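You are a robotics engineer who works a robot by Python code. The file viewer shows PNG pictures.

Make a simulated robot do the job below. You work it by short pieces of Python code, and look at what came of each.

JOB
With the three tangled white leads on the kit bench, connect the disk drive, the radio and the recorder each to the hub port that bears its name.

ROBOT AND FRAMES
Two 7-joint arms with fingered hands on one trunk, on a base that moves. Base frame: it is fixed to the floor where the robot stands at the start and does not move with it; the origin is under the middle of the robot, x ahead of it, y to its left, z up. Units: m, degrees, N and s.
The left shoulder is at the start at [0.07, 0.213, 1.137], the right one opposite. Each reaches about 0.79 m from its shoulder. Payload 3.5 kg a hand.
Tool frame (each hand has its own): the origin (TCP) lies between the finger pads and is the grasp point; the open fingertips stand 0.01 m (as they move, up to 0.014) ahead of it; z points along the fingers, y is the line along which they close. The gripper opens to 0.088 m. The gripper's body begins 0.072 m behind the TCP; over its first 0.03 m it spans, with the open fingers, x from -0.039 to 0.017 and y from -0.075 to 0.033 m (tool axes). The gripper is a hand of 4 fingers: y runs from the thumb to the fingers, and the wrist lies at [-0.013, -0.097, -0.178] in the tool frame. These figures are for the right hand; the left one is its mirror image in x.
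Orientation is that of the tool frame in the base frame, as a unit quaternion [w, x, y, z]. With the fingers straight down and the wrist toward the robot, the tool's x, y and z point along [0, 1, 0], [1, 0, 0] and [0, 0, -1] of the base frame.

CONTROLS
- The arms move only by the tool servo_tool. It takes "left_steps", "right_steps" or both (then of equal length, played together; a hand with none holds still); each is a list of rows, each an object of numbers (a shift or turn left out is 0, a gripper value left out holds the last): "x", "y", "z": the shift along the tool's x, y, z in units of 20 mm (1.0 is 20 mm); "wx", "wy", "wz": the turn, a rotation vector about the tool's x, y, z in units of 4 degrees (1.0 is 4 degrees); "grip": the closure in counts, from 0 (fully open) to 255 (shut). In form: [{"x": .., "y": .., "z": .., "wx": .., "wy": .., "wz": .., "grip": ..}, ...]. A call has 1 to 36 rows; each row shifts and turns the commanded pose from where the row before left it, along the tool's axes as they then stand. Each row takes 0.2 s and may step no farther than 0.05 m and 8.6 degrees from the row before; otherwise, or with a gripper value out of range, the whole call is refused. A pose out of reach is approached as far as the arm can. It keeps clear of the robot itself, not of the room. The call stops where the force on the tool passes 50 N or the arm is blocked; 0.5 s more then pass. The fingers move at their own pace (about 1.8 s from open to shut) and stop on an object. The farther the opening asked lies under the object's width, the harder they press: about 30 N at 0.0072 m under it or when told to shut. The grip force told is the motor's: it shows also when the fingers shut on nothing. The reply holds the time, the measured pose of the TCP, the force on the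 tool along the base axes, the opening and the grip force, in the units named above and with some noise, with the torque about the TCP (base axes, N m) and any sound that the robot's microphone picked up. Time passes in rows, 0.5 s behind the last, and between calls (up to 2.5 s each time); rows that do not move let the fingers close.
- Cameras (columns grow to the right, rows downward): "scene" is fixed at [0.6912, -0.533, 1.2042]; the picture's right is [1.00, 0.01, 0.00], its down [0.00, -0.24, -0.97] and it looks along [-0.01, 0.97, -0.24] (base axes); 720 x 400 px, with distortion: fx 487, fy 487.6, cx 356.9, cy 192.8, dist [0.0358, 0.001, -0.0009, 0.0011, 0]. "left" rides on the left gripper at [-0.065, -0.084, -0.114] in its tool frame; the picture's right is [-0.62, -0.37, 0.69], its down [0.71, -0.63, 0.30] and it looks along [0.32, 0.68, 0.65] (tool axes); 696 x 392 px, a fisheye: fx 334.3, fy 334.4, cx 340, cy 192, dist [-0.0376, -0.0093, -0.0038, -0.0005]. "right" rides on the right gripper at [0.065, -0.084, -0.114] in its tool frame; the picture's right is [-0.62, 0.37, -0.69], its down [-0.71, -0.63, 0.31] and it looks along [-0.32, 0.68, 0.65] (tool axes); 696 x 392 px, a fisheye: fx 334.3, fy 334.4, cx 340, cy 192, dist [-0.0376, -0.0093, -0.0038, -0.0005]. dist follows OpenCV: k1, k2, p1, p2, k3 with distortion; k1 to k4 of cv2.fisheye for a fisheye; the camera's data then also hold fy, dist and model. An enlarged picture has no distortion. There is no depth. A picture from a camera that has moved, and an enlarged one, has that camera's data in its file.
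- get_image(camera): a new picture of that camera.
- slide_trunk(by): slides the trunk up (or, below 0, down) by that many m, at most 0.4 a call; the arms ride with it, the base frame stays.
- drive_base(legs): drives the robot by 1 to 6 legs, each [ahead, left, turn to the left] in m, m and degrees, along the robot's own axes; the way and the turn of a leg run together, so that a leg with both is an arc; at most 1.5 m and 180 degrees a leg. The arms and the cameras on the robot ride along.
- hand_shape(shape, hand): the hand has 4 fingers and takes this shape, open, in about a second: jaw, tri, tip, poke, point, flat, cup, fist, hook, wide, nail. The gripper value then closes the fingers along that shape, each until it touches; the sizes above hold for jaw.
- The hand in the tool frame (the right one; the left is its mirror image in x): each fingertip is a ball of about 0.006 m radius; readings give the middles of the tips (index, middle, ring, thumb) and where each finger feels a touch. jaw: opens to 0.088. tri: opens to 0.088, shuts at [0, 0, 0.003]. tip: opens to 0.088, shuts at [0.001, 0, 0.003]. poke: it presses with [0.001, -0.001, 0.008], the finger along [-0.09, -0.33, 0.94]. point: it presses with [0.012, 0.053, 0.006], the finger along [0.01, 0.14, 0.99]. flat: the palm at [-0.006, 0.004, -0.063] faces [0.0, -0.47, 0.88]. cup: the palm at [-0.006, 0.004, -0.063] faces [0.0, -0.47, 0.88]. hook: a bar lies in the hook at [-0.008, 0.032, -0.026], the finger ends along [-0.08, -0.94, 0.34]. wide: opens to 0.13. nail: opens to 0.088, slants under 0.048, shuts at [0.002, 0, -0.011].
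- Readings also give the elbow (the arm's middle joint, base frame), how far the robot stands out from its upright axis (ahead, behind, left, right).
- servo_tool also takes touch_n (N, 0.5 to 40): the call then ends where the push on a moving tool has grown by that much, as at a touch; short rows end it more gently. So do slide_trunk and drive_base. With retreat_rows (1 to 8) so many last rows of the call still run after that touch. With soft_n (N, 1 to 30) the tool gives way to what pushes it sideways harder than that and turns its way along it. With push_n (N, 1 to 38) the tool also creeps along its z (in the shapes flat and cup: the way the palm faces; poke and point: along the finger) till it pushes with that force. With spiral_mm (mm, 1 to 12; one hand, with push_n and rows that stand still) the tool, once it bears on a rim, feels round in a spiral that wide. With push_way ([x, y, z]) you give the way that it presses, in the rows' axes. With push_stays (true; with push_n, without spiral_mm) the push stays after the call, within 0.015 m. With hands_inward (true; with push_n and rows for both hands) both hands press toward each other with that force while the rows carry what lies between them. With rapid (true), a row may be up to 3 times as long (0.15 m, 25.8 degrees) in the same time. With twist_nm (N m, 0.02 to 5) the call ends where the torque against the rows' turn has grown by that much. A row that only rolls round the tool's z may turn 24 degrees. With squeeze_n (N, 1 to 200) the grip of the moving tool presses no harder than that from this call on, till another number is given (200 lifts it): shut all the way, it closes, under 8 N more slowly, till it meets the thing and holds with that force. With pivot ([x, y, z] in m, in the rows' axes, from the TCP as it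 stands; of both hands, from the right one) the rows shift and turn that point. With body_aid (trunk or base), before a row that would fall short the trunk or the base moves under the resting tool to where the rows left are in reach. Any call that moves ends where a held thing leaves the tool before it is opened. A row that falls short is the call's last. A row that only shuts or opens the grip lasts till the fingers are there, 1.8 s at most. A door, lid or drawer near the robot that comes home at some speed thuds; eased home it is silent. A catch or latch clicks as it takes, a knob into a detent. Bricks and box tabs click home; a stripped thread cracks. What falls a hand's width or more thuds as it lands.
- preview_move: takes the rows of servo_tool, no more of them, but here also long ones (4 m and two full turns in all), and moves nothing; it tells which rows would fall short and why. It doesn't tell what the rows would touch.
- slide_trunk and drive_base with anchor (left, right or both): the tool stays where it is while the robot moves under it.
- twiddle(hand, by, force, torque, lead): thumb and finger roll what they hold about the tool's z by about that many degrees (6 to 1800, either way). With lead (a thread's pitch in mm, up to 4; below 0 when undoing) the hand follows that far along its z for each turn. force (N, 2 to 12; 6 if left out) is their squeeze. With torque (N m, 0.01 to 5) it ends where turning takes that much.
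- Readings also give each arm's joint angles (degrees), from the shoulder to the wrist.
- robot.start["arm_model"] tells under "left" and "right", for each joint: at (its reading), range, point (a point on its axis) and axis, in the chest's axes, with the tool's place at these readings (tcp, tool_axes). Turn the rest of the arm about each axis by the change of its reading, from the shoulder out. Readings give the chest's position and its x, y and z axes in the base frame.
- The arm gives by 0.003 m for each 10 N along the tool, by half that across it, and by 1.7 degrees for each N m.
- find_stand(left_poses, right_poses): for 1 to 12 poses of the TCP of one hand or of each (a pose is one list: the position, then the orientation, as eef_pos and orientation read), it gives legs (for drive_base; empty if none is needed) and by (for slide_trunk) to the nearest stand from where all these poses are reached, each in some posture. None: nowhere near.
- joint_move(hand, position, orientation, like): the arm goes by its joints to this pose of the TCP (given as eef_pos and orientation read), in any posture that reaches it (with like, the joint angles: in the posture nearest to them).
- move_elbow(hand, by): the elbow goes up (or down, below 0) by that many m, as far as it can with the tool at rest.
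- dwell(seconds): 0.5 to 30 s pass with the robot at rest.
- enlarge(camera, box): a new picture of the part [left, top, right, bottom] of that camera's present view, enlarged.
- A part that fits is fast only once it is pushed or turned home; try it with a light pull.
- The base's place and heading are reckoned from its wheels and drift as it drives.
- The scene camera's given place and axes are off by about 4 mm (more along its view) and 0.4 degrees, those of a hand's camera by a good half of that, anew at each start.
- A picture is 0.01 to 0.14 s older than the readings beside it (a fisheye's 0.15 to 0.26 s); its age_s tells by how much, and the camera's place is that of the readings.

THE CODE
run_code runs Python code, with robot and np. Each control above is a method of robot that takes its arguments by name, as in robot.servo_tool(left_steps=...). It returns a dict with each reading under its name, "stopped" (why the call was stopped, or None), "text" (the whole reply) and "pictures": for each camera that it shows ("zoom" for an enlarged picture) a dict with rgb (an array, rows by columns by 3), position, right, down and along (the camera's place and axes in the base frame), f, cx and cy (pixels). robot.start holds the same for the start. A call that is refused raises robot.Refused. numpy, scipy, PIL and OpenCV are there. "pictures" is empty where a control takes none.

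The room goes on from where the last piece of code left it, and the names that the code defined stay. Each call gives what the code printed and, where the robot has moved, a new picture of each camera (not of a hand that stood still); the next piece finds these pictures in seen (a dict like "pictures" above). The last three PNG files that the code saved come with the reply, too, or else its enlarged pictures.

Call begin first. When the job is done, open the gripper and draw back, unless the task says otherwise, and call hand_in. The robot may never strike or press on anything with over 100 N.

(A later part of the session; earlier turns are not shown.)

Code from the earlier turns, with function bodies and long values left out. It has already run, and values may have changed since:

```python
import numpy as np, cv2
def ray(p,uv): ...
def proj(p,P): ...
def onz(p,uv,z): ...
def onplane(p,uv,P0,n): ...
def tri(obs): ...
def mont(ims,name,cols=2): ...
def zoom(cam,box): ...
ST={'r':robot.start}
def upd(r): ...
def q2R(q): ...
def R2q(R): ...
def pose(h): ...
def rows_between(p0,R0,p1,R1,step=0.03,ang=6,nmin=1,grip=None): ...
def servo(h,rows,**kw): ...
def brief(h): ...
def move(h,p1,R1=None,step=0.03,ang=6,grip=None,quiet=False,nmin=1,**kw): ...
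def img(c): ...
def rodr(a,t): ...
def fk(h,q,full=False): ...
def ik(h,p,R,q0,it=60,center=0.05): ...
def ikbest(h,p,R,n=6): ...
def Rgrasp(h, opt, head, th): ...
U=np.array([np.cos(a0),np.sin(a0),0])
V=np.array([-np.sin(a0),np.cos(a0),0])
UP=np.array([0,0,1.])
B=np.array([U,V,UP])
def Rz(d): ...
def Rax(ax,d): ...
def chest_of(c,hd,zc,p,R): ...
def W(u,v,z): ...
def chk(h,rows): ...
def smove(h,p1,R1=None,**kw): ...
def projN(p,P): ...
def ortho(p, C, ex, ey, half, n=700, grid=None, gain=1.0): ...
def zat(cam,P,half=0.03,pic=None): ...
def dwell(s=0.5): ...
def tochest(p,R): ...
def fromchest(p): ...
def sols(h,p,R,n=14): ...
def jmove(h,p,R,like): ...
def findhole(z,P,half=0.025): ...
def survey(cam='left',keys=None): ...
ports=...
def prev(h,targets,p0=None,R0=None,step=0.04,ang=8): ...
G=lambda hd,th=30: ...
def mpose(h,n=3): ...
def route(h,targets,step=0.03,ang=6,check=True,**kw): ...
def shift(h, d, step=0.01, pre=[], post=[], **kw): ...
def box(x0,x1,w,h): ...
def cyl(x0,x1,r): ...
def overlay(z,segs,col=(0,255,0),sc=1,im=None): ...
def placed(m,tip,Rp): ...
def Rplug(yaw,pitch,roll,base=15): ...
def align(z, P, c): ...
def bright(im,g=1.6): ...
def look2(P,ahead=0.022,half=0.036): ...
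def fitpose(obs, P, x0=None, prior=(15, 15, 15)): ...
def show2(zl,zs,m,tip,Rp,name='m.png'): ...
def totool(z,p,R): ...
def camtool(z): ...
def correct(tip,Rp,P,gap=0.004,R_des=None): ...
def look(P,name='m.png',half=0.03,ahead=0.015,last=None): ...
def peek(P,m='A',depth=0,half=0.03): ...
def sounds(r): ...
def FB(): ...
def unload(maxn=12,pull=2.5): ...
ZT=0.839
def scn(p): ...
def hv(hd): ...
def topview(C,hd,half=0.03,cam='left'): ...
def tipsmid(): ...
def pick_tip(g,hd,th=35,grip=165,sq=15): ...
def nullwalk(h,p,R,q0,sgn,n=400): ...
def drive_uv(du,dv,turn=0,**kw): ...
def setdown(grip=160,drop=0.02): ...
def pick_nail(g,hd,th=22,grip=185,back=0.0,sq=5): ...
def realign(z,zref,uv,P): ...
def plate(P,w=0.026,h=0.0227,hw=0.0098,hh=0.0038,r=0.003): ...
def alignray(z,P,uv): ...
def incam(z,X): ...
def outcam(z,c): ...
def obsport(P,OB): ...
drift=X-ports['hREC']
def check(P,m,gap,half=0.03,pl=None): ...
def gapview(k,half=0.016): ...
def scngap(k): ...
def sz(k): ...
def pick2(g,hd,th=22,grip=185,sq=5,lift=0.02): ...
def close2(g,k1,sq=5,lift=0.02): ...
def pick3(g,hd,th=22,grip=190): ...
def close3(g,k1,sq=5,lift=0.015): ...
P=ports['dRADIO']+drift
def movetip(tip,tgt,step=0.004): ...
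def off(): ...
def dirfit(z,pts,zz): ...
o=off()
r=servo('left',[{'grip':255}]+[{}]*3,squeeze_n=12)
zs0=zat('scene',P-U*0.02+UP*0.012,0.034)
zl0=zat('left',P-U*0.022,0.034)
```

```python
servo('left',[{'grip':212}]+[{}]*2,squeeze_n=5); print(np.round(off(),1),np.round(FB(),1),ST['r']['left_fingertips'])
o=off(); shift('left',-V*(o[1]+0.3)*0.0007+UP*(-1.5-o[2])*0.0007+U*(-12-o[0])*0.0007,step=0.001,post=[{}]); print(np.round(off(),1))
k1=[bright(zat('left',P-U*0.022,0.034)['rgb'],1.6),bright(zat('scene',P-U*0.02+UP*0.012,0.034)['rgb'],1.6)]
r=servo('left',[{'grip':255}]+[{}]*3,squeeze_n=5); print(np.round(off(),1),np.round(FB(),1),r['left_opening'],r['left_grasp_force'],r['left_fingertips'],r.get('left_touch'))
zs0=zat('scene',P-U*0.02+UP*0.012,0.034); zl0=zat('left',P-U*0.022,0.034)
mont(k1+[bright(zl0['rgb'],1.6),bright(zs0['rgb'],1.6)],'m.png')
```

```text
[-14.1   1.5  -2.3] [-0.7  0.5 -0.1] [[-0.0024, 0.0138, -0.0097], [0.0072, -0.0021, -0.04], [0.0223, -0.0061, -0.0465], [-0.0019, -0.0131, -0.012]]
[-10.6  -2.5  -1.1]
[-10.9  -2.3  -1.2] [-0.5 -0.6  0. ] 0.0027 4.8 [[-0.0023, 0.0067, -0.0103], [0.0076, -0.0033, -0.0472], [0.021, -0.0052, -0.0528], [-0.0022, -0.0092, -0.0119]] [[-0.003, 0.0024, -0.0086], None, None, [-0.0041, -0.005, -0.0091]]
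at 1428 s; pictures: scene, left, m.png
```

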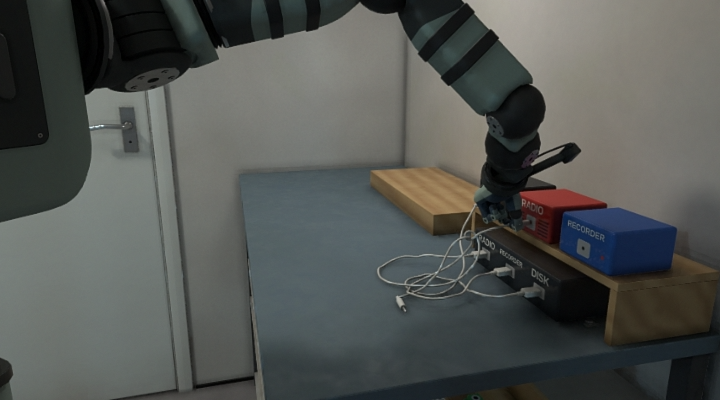

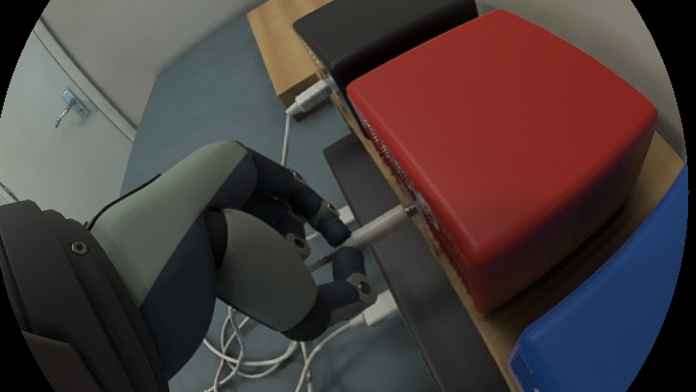

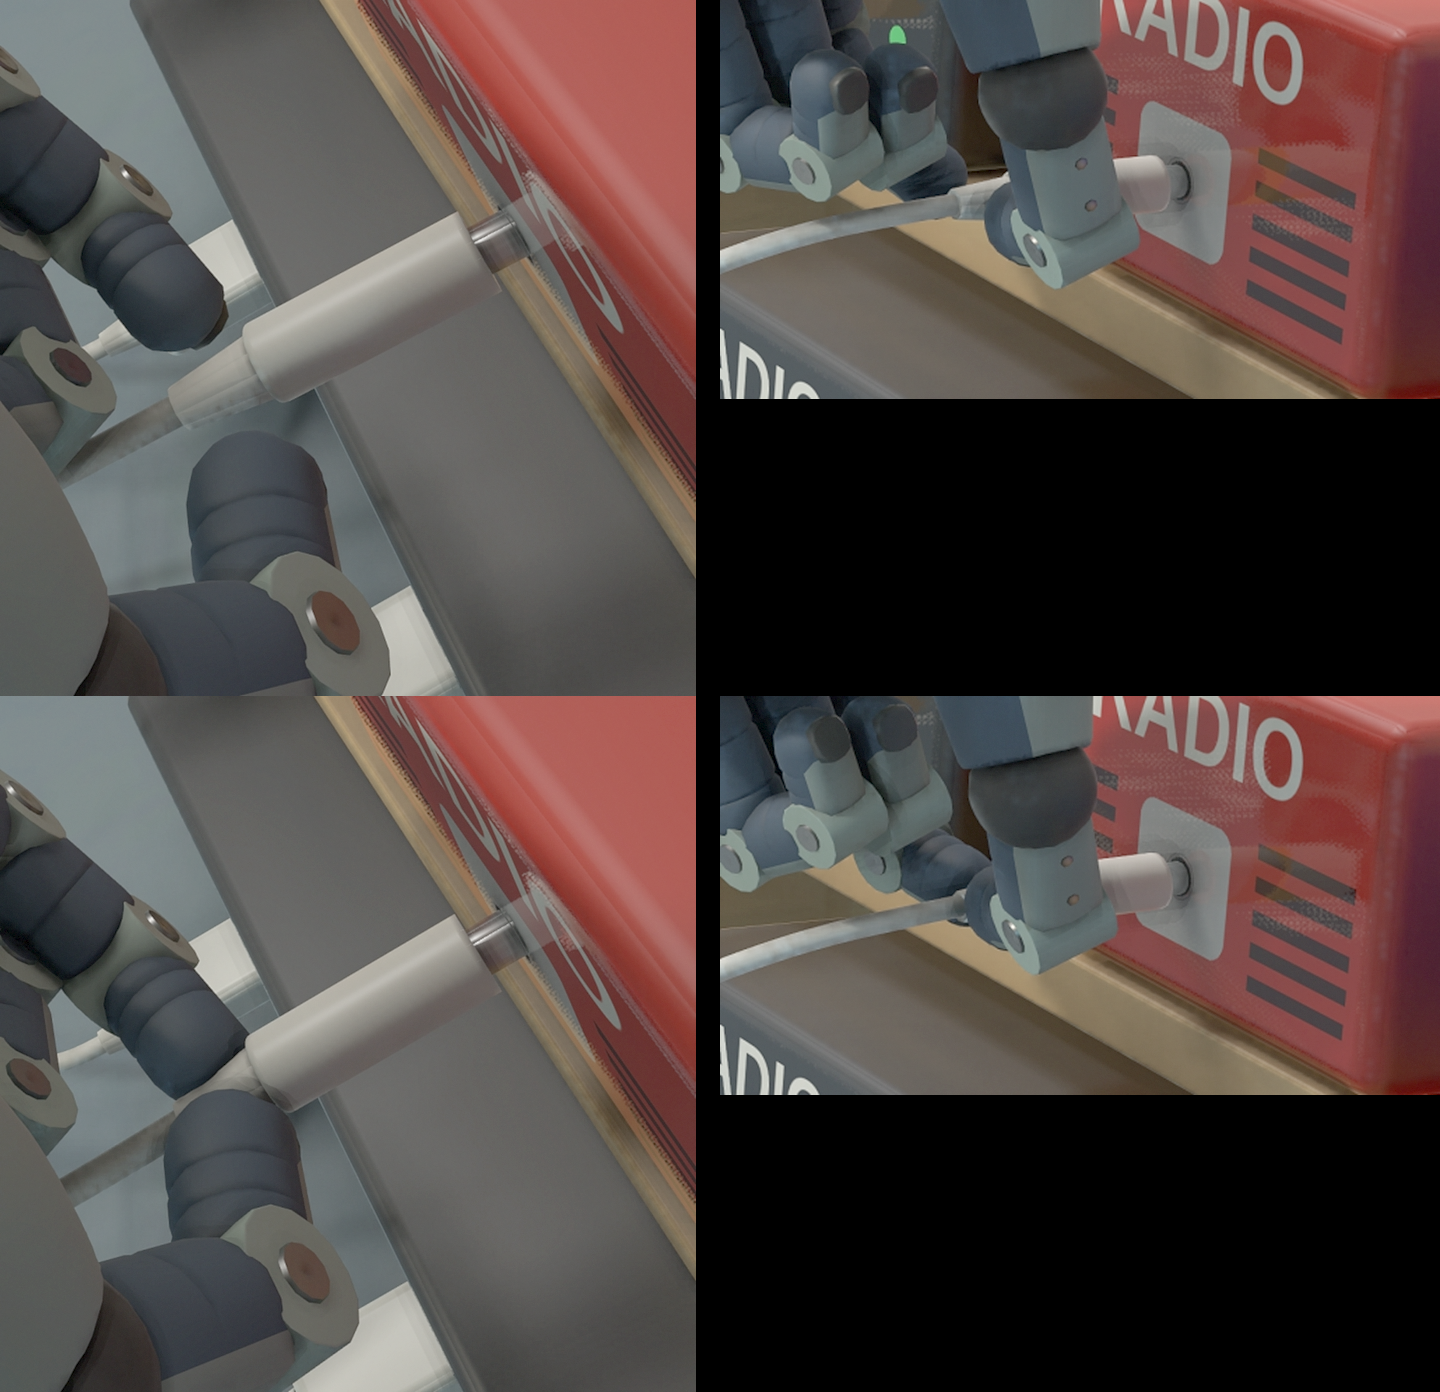

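```python
print('left edge',dirfit(zl0,[(247,342),(455,217)],P[2])); print('right edge',dirfit(zl0,[(290,416),(502,293)],P[2]))
r=shift('left',U*0.010+UP*0.001+V*0.001,step=0.0007,touch_n=11,squeeze_n=9); brief('left'); print(np.round(off(),1),np.round(FB(),1),sounds(r))
zs0=zat('scene',P-U*0.02+UP*0.012,0.034); zl0=zat('left',P-U*0.022,0.034)
print(ST['r']['left_fingertips'],ST['r'].get('left_touch'))
mont([bright(zl0['rgb'],1.6),bright(zs0['rgb'],1.6)],'m.png')
```

```text
left edge [array([-30.7,   4.2,   0. ]), array([-4.7,  4.4,  0. ])]
right edge [array([-30. ,  -6.5,   0. ]), array([-5.1, -6.6,  0. ])]
left t 1433.2 pos [0.9332 0.2231 0.9414] F [-11.9, -2.1, -0.4] open 0.0018 gf 9.0 stop None
[-6.9  0.   0.4] [-12.    1.1  -0.4] []
[[-0.0023, 0.0067, -0.0103], [0.007, -0.0019, -0.0485], [0.021, -0.0031, -0.0543], [0.001, -0.0077, -0.0122]] [[-0.0037, 0.0018, -0.0083], None, None, [-0.0009, -0.0044, -0.0073]]
at 1434 s; pictures: scene, left, m.png
```

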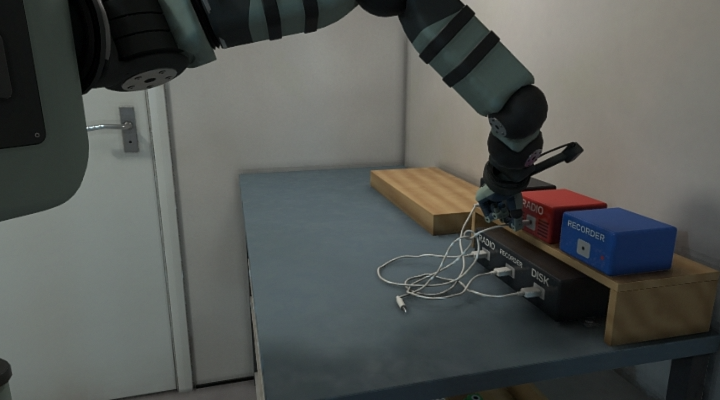

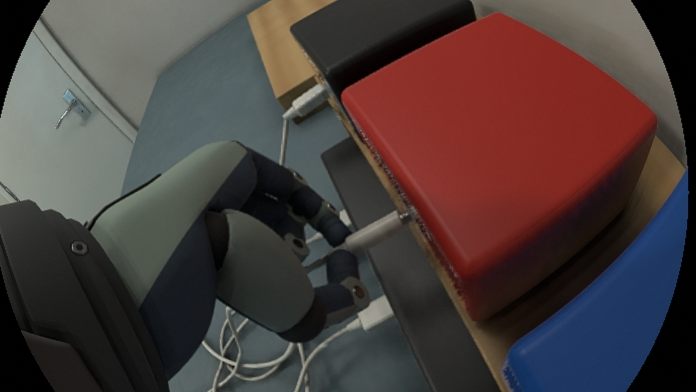

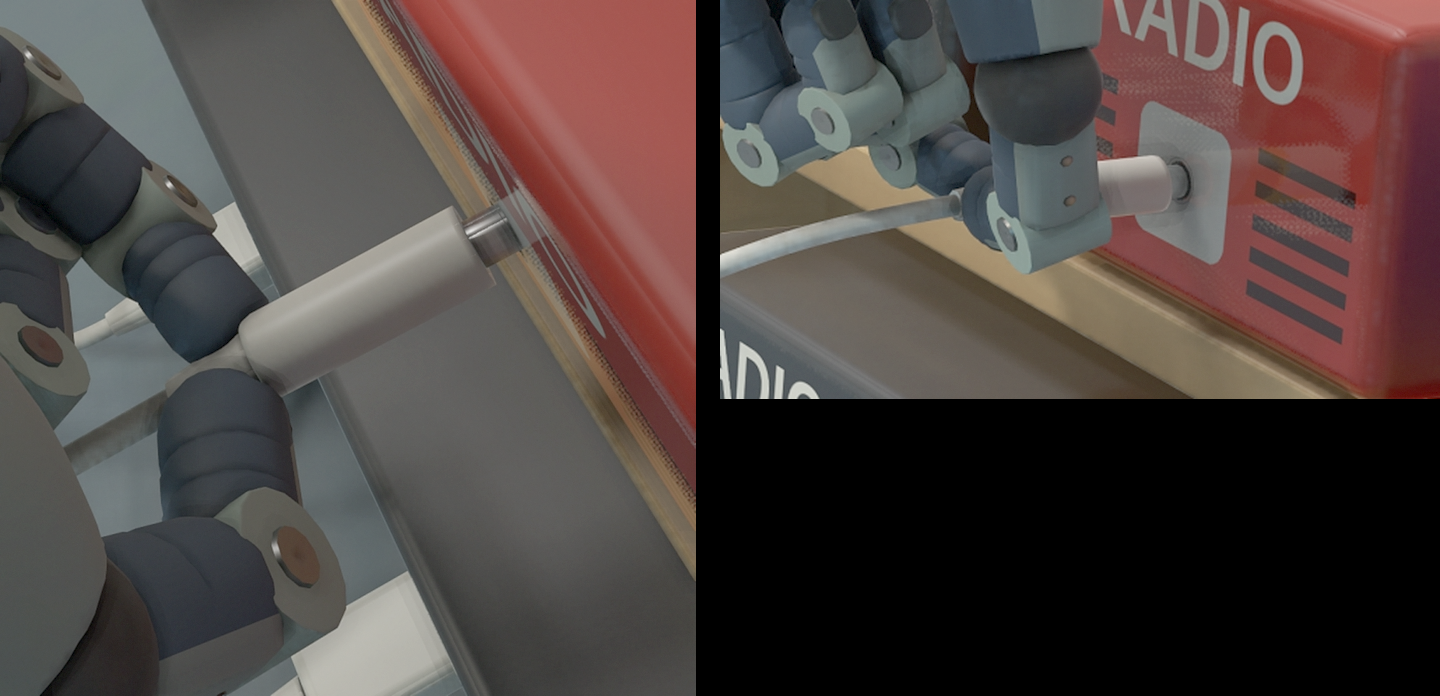

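```python
print('left edge',dirfit(zl0,[(240,325),(455,208)],P[2])); print('right edge',dirfit(zl0,[(283,396),(497,282)],P[2]))
for k in range(3):
    r=shift('left',-V*0.001+UP*0.0003,step=0.0007,post=[{},{}]); print(np.round(off(),1),np.round(FB(),1),sounds(r))
zs0=zat('scene',P-U*0.02+UP*0.012,0.034); zl0=zat('left',P-U*0.022,0.034)
print(ST['r']['left_fingertips'],ST['r'].get('left_touch'))
mont([bright(zl0['rgb'],1.6),bright(zs0['rgb'],1.6)],'m.png')
```

```text
left edge [array([-31.1,   6.4,   0. ]), array([-4.7,  5.4,  0. ])]
right edge [array([-30.,  -4.,   0.]), array([-5.1, -5.1,  0. ])]
[-5.7 -1.7  2.1] [-11.7   1.5  -0.3] []
[-5.2 -3.2  1. ] [-9.1  1.8 -0.8] []
[-5.1 -3.6  0.8] [-8.5 -0.   0. ] []
[[-0.0023, 0.0067, -0.0103], [0.007, -0.0019, -0.0485], [0.021, -0.0031, -0.0543], [0.001, -0.0077, -0.0122]] [[-0.0037, 0.0021, -0.0077], None, None, [0.0, -0.0037, -0.0092]]
at 1440 s; pictures: scene, m.png
```

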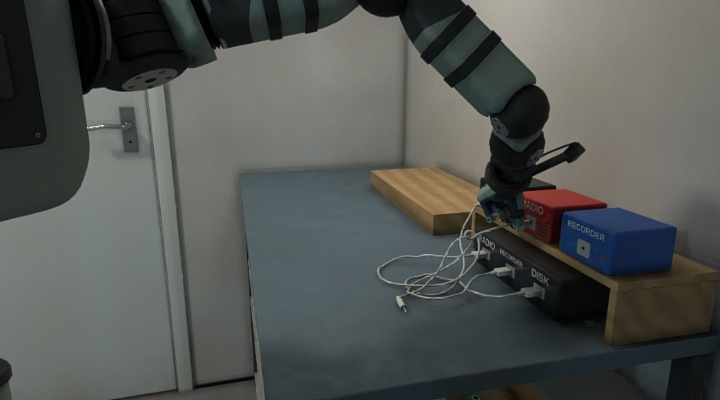

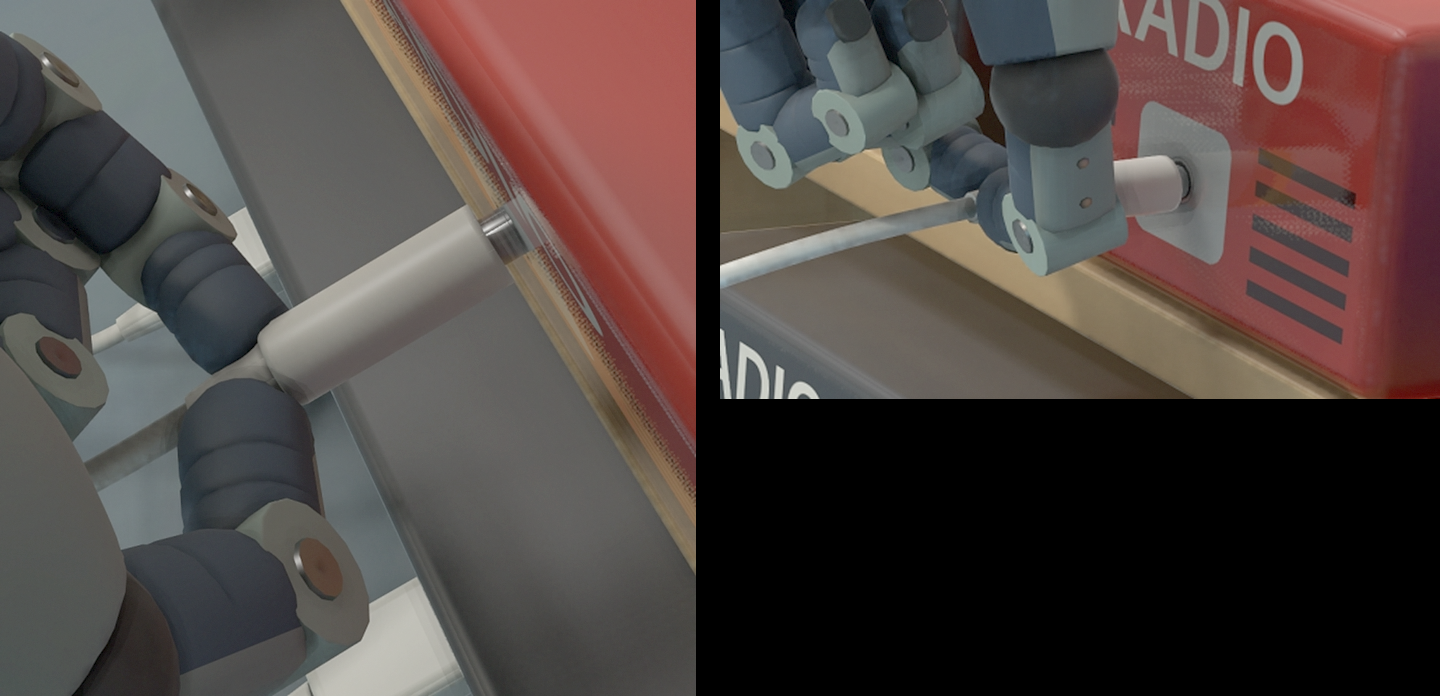

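```python
r=shift('left',U*0.008,step=0.0006,touch_n=8); brief('left'); print(np.round(off(),1),np.round(FB(),1),sounds(r))
zs0=zat('scene',P-U*0.02+UP*0.012,0.034); zl0=zat('left',P-U*0.022,0.034)
print(ST['r']['left_fingertips'],ST['r'].get('left_touch'))
mont([bright(zl0['rgb'],1.6),bright(zs0['rgb'],1.6)],'m.png')
```

```text
left t 1445.2 pos [0.9385 0.2223 0.9427] F [-6.9, -1.9, -1.2] open 0.0019 gf 8.4 stop stopped in row 14 (left hand): the force on the tool changed by as much as was asked; the commanded pose now lies on the row's line, as far along as the tool got
[-2.  -2.1  1.7] [-7.2 -0.  -1.2] ['heard: snap']
[[-0.0023, 0.0067, -0.0103], [0.007, -0.0019, -0.0485], [0.021, -0.0031, -0.0543], [0.001, -0.0077, -0.0122]] [[-0.0046, 0.0023, -0.0083], None, None, [-0.0008, -0.0039, -0.0084]]
at 1446 s; pictures: scene, m.png
```

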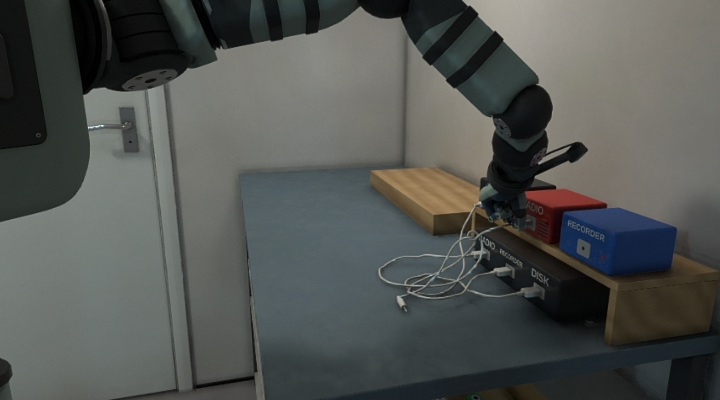

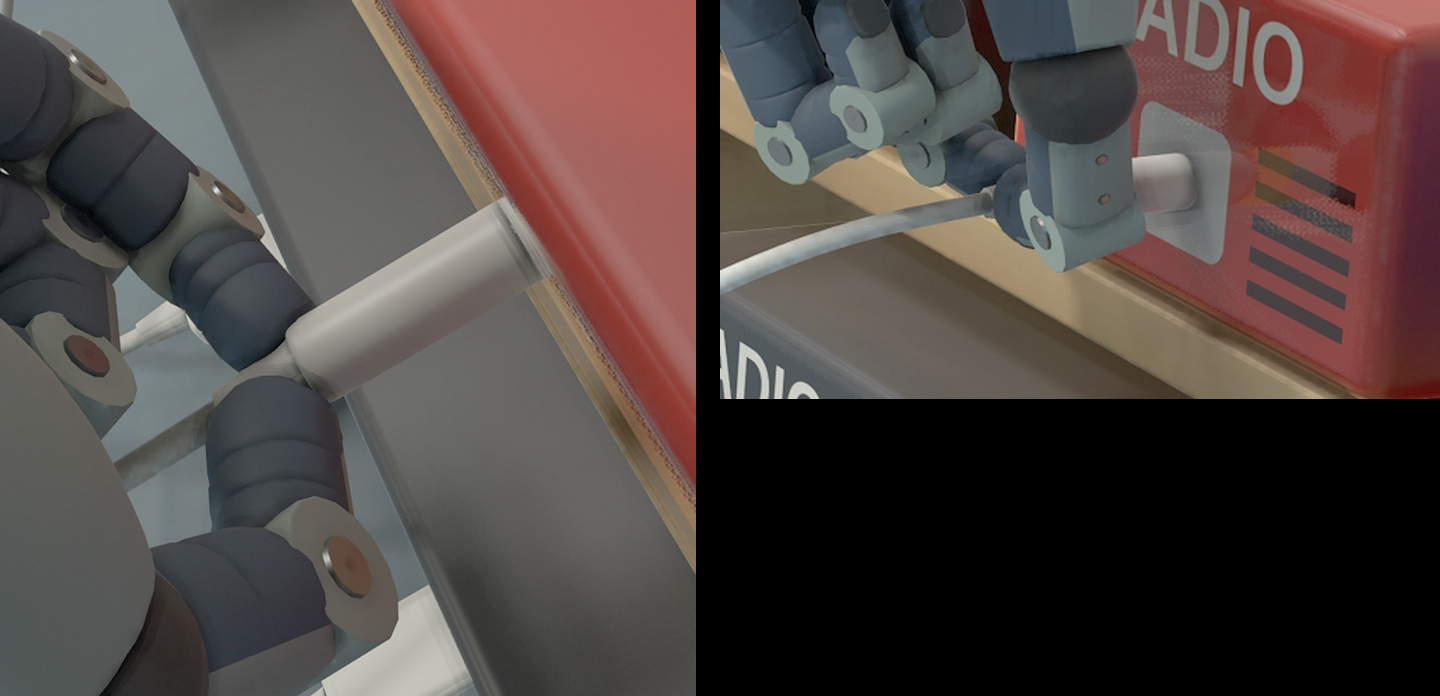

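```python
for i in range(9):
    f=FB()[0]
    if f>1.8: break
    r=shift('left',-U*(0.0015 if f<-3 else 0.001),step=0.001,post=[{},{}]); print(np.round(off(),1),np.round(FB(),1),sounds(r))
k1=[bright(zat('left',P-U*0.022,0.034)['rgb'],1.6),bright(zat('scene',P-U*0.02+UP*0.012,0.034)['rgb'],1.6)]
r=servo('left',[{'grip':185}]); print(sounds(r))
r=shift('left',UP*0.035-U*0.012,step=0.006,touch_n=3); brief('left')
r=shift('left',UP*0.02-U*0.05-V*0.02,step=0.01); dwell()
mont(k1+[bright(zat('left',P-U*0.022,0.034)['rgb'],1.6),bright(zat('scene',P-U*0.02+UP*0.012,0.034)['rgb'],1.6)],'m.png')
```

```text
[-2.  -2.1  1.8] [-5.3  1.2  0. ] []
[-3.7 -3.2  0.9] [-3.2  0.5 -0.2] []
[-3.3 -3.2  1.7] [-1.5  1.4  0.5] []
[-3.4 -3.6  1.5] [-1.2  1.8  0.3] []
[-4.2 -4.7  2.7] [ 0.2  1.5 -1.3] []
[-7.  -5.9  3.4] [0.4 0.7 0.8] []
[-9.4 -4.9  0.9] [-2.2  2.2 -1.4] []
[-9.6 -5.4  1. ] [ 0.3  2.9 -1.9] []
[-9.7 -5.3  1.1] [ 2.4  1.1 -1.7] []
[]
left t 1462.0 pos [0.9202 0.2142 0.9793] F [1.0, 0.4, 0.2] open 0.0244 gf 0.0 stop None
at 1466 s; pictures: scene, left, m.png
```

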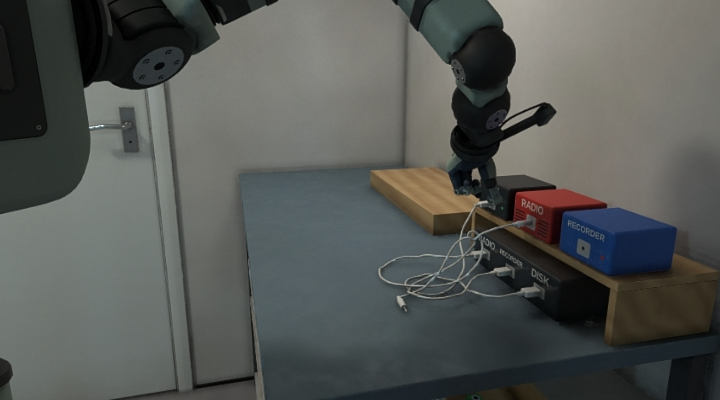

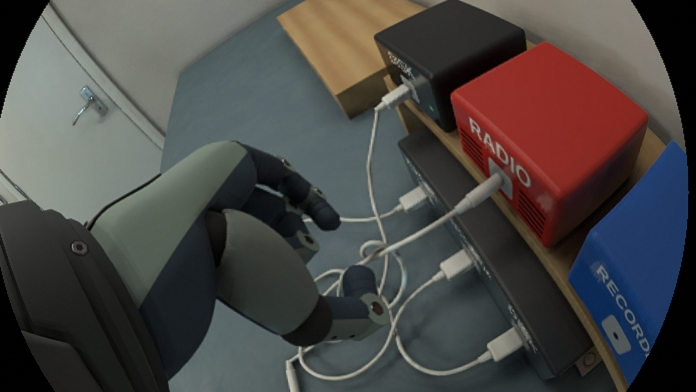

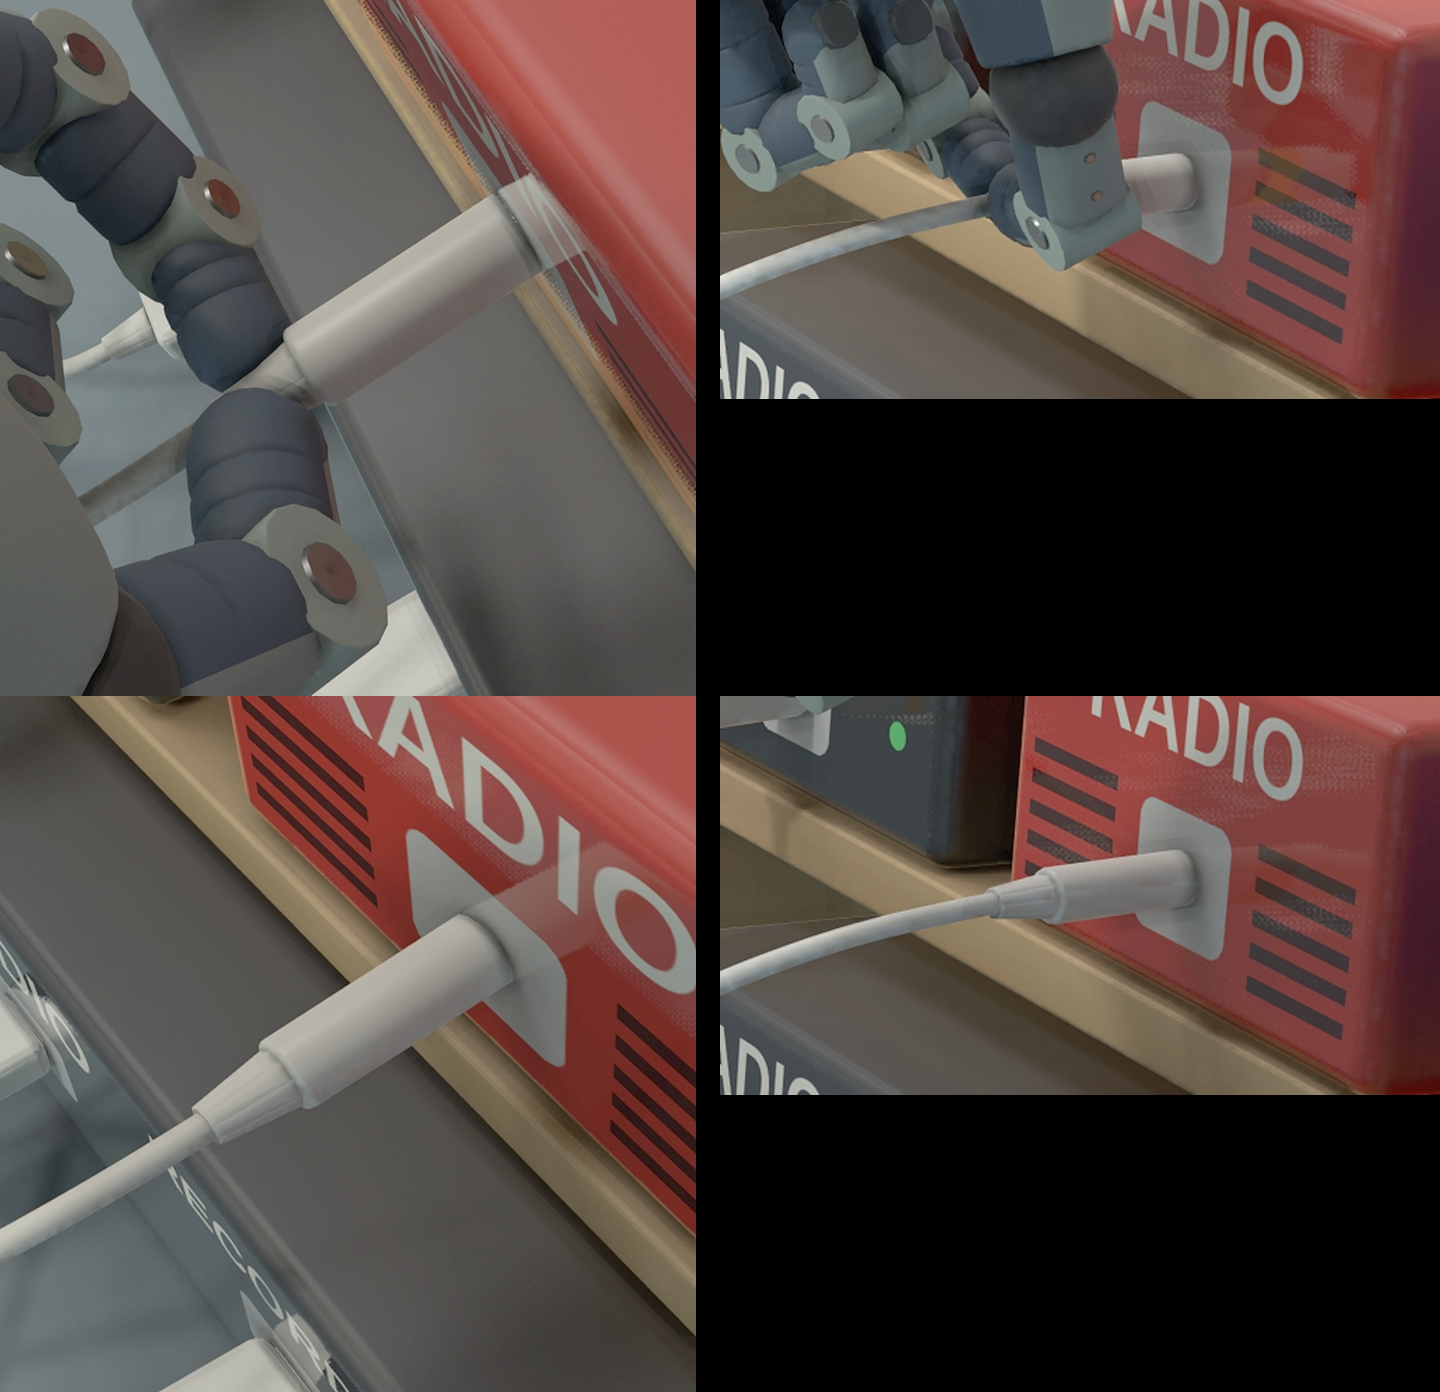

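```python
route('left',[(W(0.80,-0.06,0.99),G(15,15))],step=0.02)
a=zat('scene',W(0.85,-0.01,0.89),0.11); b=img('left'); c=zat('left',W(0.86,0.0,0.87),0.09)
mont([bright(a['rgb'],1.4),bright(b['rgb'],1.3),bright(c['rgb'],1.3)],'m.png')
```

```text
[3] every row is in reach
left t 1470.7 pos [0.788  0.1486 0.9896] F [-0.1, 0.4, 0.1] open 0.0244 gf 0.1 stop None
  err [-0.3 -0.5 -0.4] 0.46 [139.2, 37.6, 1.4, 119.2, 67.9, -3.9, 100.1]
at 1472 s; pictures: scene, left, m.png
```

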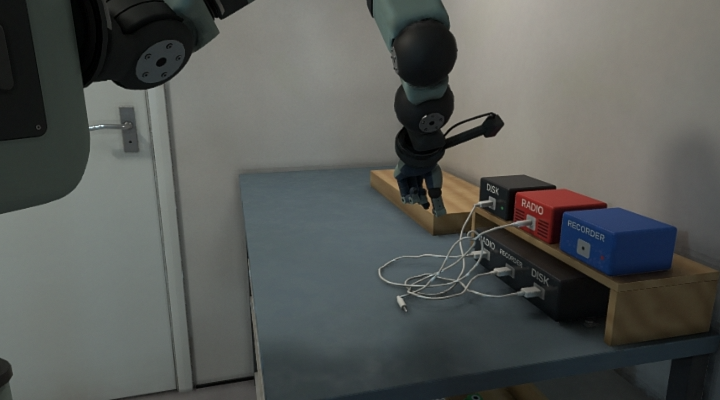

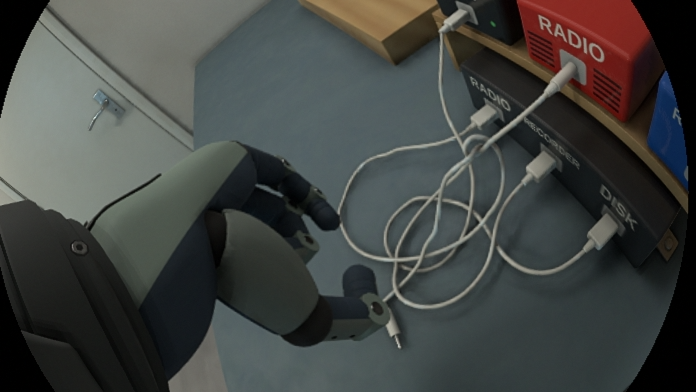

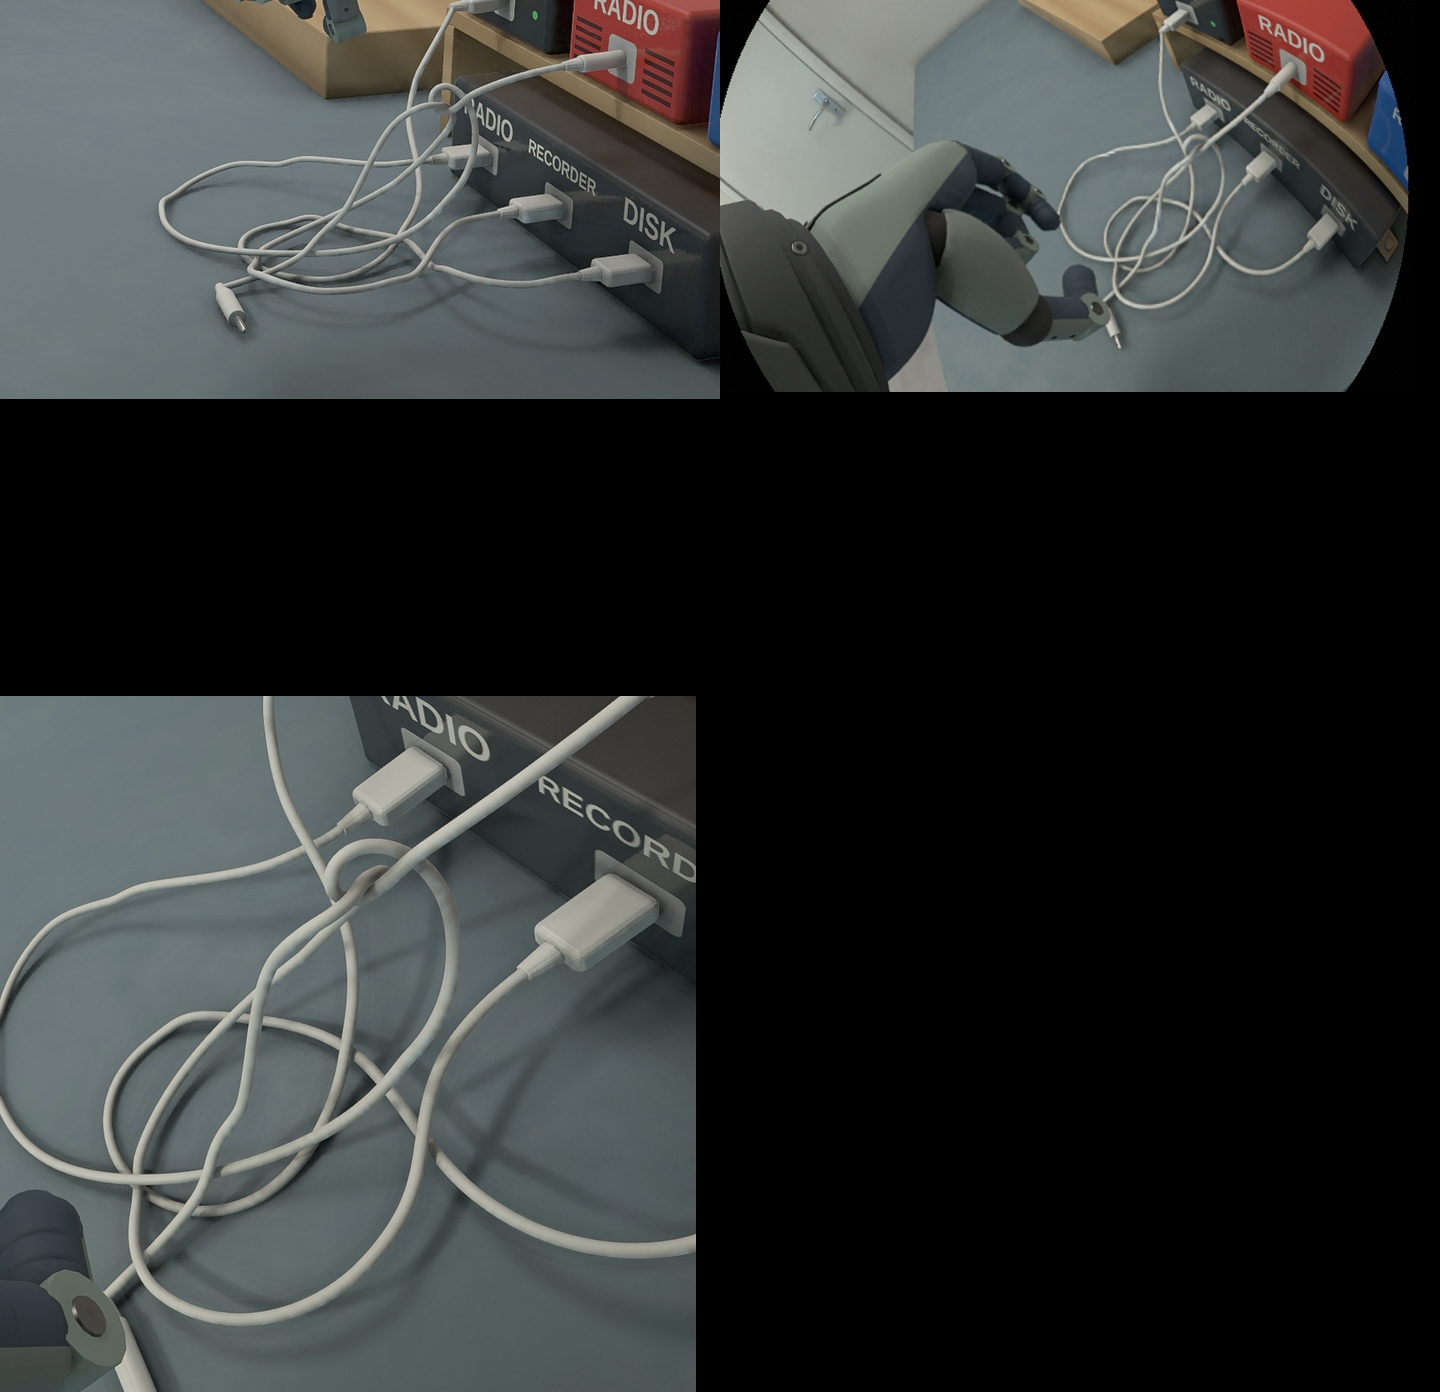

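```python
PR=ports['dREC']+drift; print(B@PR)
gj=onz(c,np.array([135,660.]),ZT+0.0045); print(B@gj)
print(prev('left',[(W(0.77,-0.04,0.93),G(-20,22)),(W(0.765,-0.035,0.91),G(-60,22)),(W(0.77,-0.07,0.836),G(-60,22)),(W(0.80,-0.125,0.87),G(-40,22)),(W(0.86,-0.155,0.92),G(0,22)),(W(0.92,-0.153,0.94),G(18,22)),(W(0.975,-0.153,0.94),G(18,22))]))
# sight the recorder's port first, hand empty
OB=[]
obsport(PR,OB)
route('left',[(W(0.86,-0.17,0.97),G(18,22))],step=0.02); obsport(PR,OB)
route('left',[(W(0.91,-0.153,0.95),G(18,22))],step=0.02); obsport(PR,OB)
print(tri(OB)); print(B@tri(OB)[0])
(zl,cl),(zs,cs)=look2(PR,ahead=0.03,half=0.042)
mont([bright(zl['rgb'],1.6),bright(zs['rgb'],1.6)],'m.png')
```

```text
[ 0.99   -0.1532  0.9503]
[ 0.7616 -0.0465  0.8435]
[5, 10, 13, 16, 21, 24, 26] every row is in reach
True
[4] every row is in reach
left t 1478.1 pos [0.8756 0.0564 0.9693] F [-0.1, -0.5, -0.6] open 0.0244 gf 0.1 stop None
  err [ 0.9 -2.  -0.7] 0.74 [119.2, 21.2, 12.8, 93.2, 68.1, -15.6, 104.5]
seen [ 0.9885 -0.1516  0.9503]
[2] every row is in reach
left t 1481.0 pos [0.9199 0.09   0.9493] F [-0.5, -0.4, 0.5] open 0.0244 gf 0.0 stop None
  err [ 1.3  2.3 -0.7] 0.44 [113.0, 23.1, 8.6, 79.8, 63.4, -16.6, 96.8]
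seen [ 0.9874 -0.1531  0.9503]
(array([0.9923, 0.1056, 0.9541]), [0.5, 0.5])
[ 0.9858 -0.1548  0.9541]
left [-0.   4.  -6.4] {'hole': [5.9, 5.9], 'plate': [26.0, 23.6], 'off': [0.6, -1.0]}
scene [ 0.   4.7 13. ] {'hole': [4.9, 4.8], 'plate': [25.4, 22.1], 'off': [0.4, -0.1]}
at 1482 s; pictures: scene, left, m.png
```

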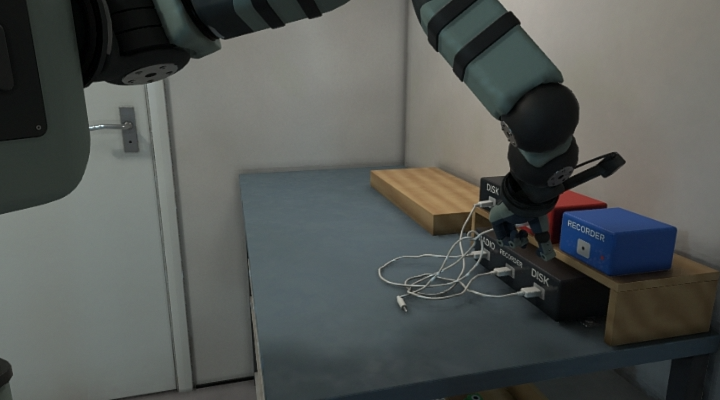

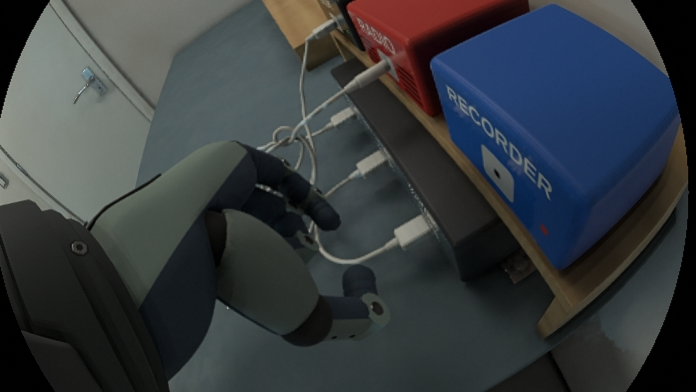

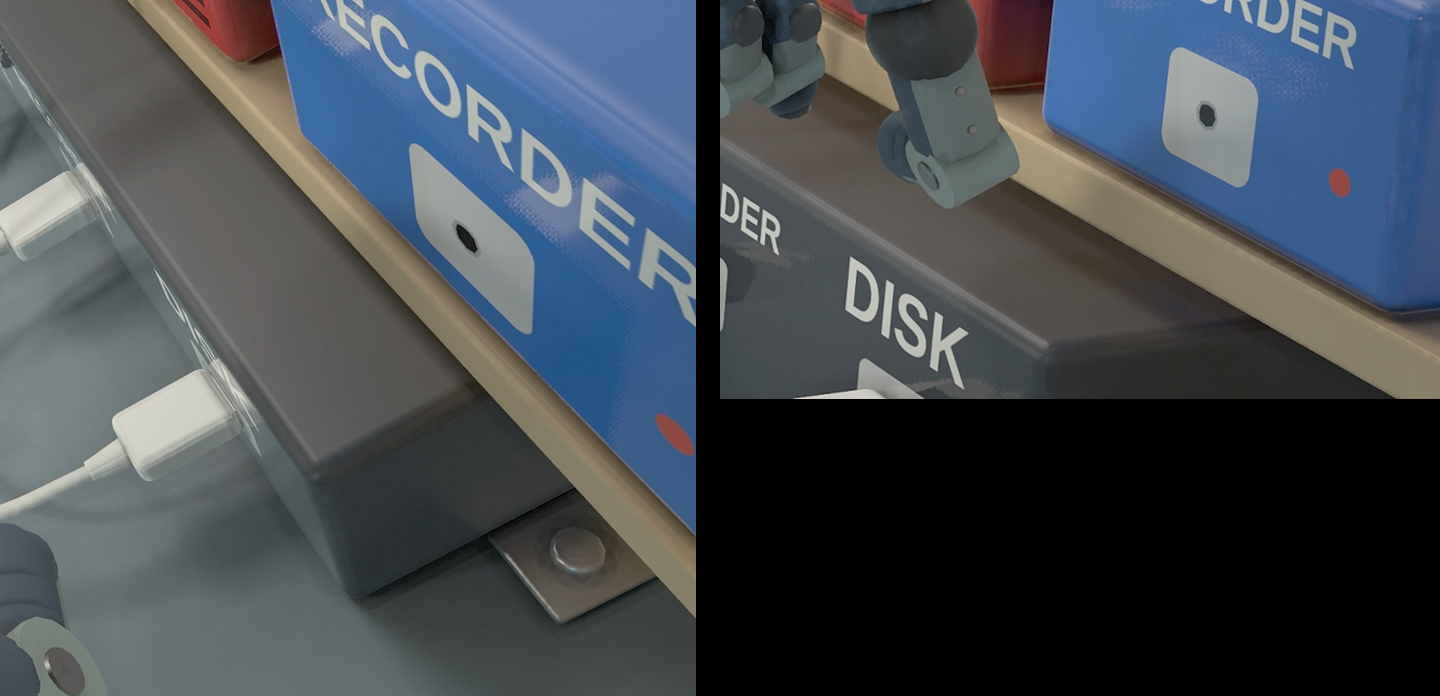

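```python
PR=W(0.988,-0.1532,0.9503)
route('left',[(W(0.83,-0.14,0.97),G(0,22)),(W(0.765,-0.07,0.95),G(-30,22)),(W(0.755,-0.025,0.915),G(-60,22))],step=0.02)
servo('left',[{'grip':150}]); dwell()
C=W(0.765,-0.06,ZT+0.0045)
t1=topview(C,15,0.045); zs=zat('scene',C+UP*0.012,0.05)
mont([t1,bright(zs['rgb'],1.4)],'m.png')
```

```text
[3, 7, 11] every row is in reach
left t 1489.7 pos [0.7345 0.1702 0.9157] F [-0.4, 0.7, 0.8] open 0.0244 gf 0.1 stop None
  err [-1.2 -1.1  0.7] 0.33 [158.4, 59.7, -69.8, 130.3, -43.4, 35.5, -32.6]
at 1492 s; pictures: scene, left, m.png
```

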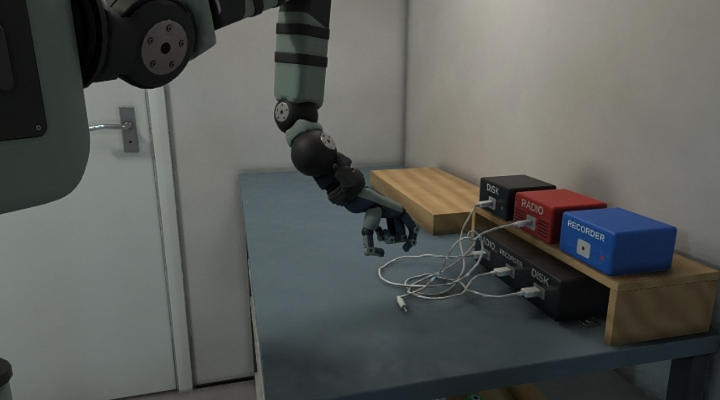

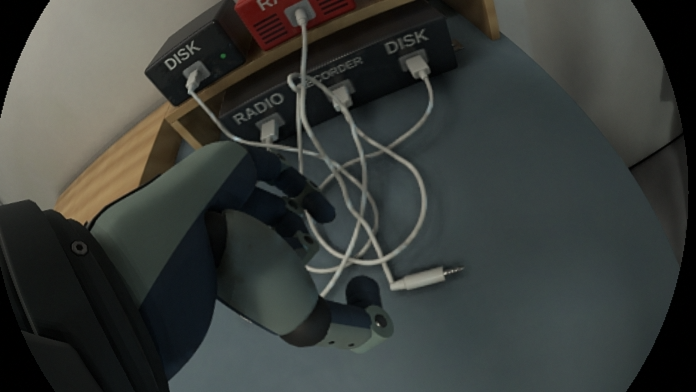

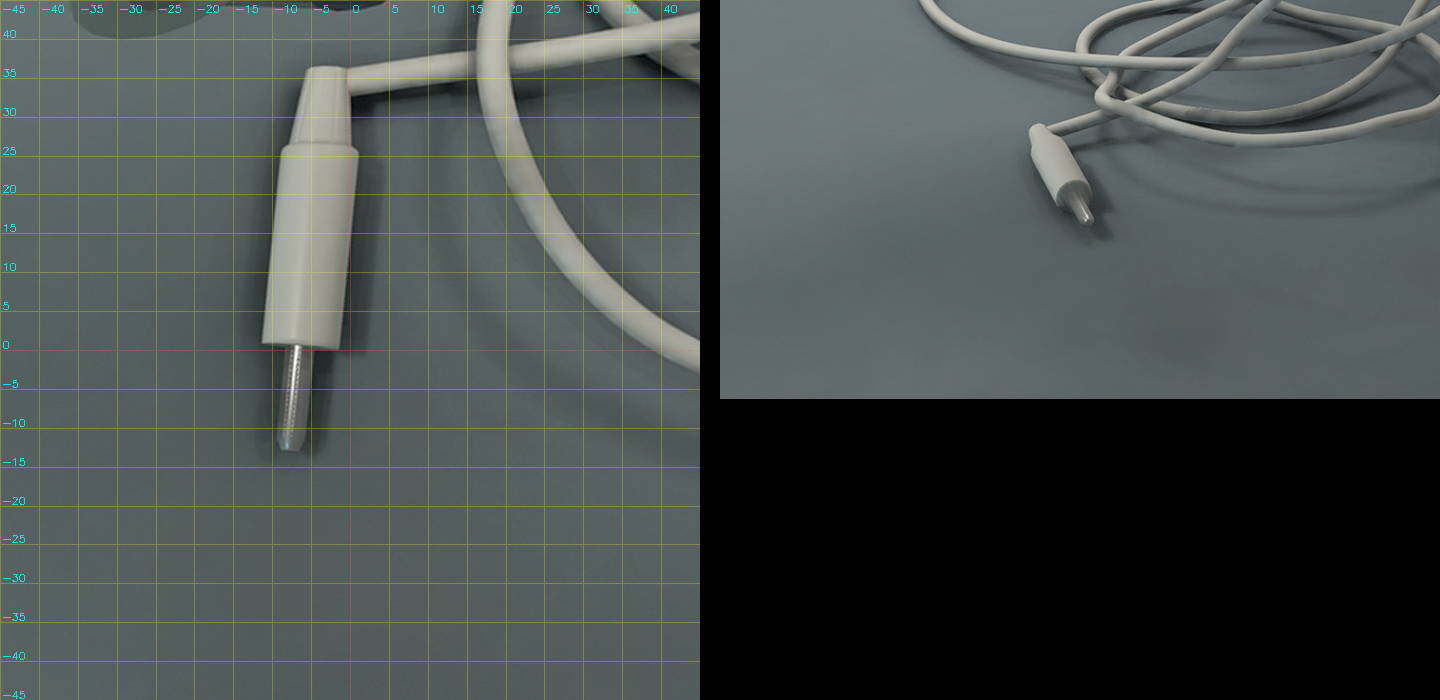

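```python
g=C+U*(-0.0049)+V*0.0165
print(prev('left',[(g+UP*0.04,G(-77,22)),(g-UP*0.008,G(-77,22)),(g+UP*0.02,G(-77,22)),(W(0.80,-0.125,0.875),G(-40,22)),(W(0.86,-0.155,0.92),G(0,22)),(W(0.92,-0.153,0.94),G(18,22)),(W(0.975,-0.153,0.94),G(18,22))]))
k1=pick3(g,-77,grip=192); mont(k1,'m.png')
```

```text
[3, 5, 6, 11, 16, 19, 21] every row is in reach
True
[3, 4] every row is in reach
left t 1499.0 pos [0.7469 0.1524 0.8472] F [0.9, 0.7, 0.8] open 0.0226 gf 0.1 stop None
  err [ 0.8  0.5 -0.6] 0.41 [143.9, 72.1, -53.4, 115.0, -42.8, 24.6, -44.6]
err [0.1 0.3 0. ]
left t 1503.3 pos [0.7465 0.1535 0.837 ] F [-1.5, -0.3, 1.7] open 0.022 gf 0.1 stop stopped in row 7 (left hand): the force on the tool changed by as much as was asked; the commanded pose now lies on the row's line, as far along as the tool got
err [-0.4 -1.6 10.8]
at 1504 s; pictures: scene, left, m.png
```

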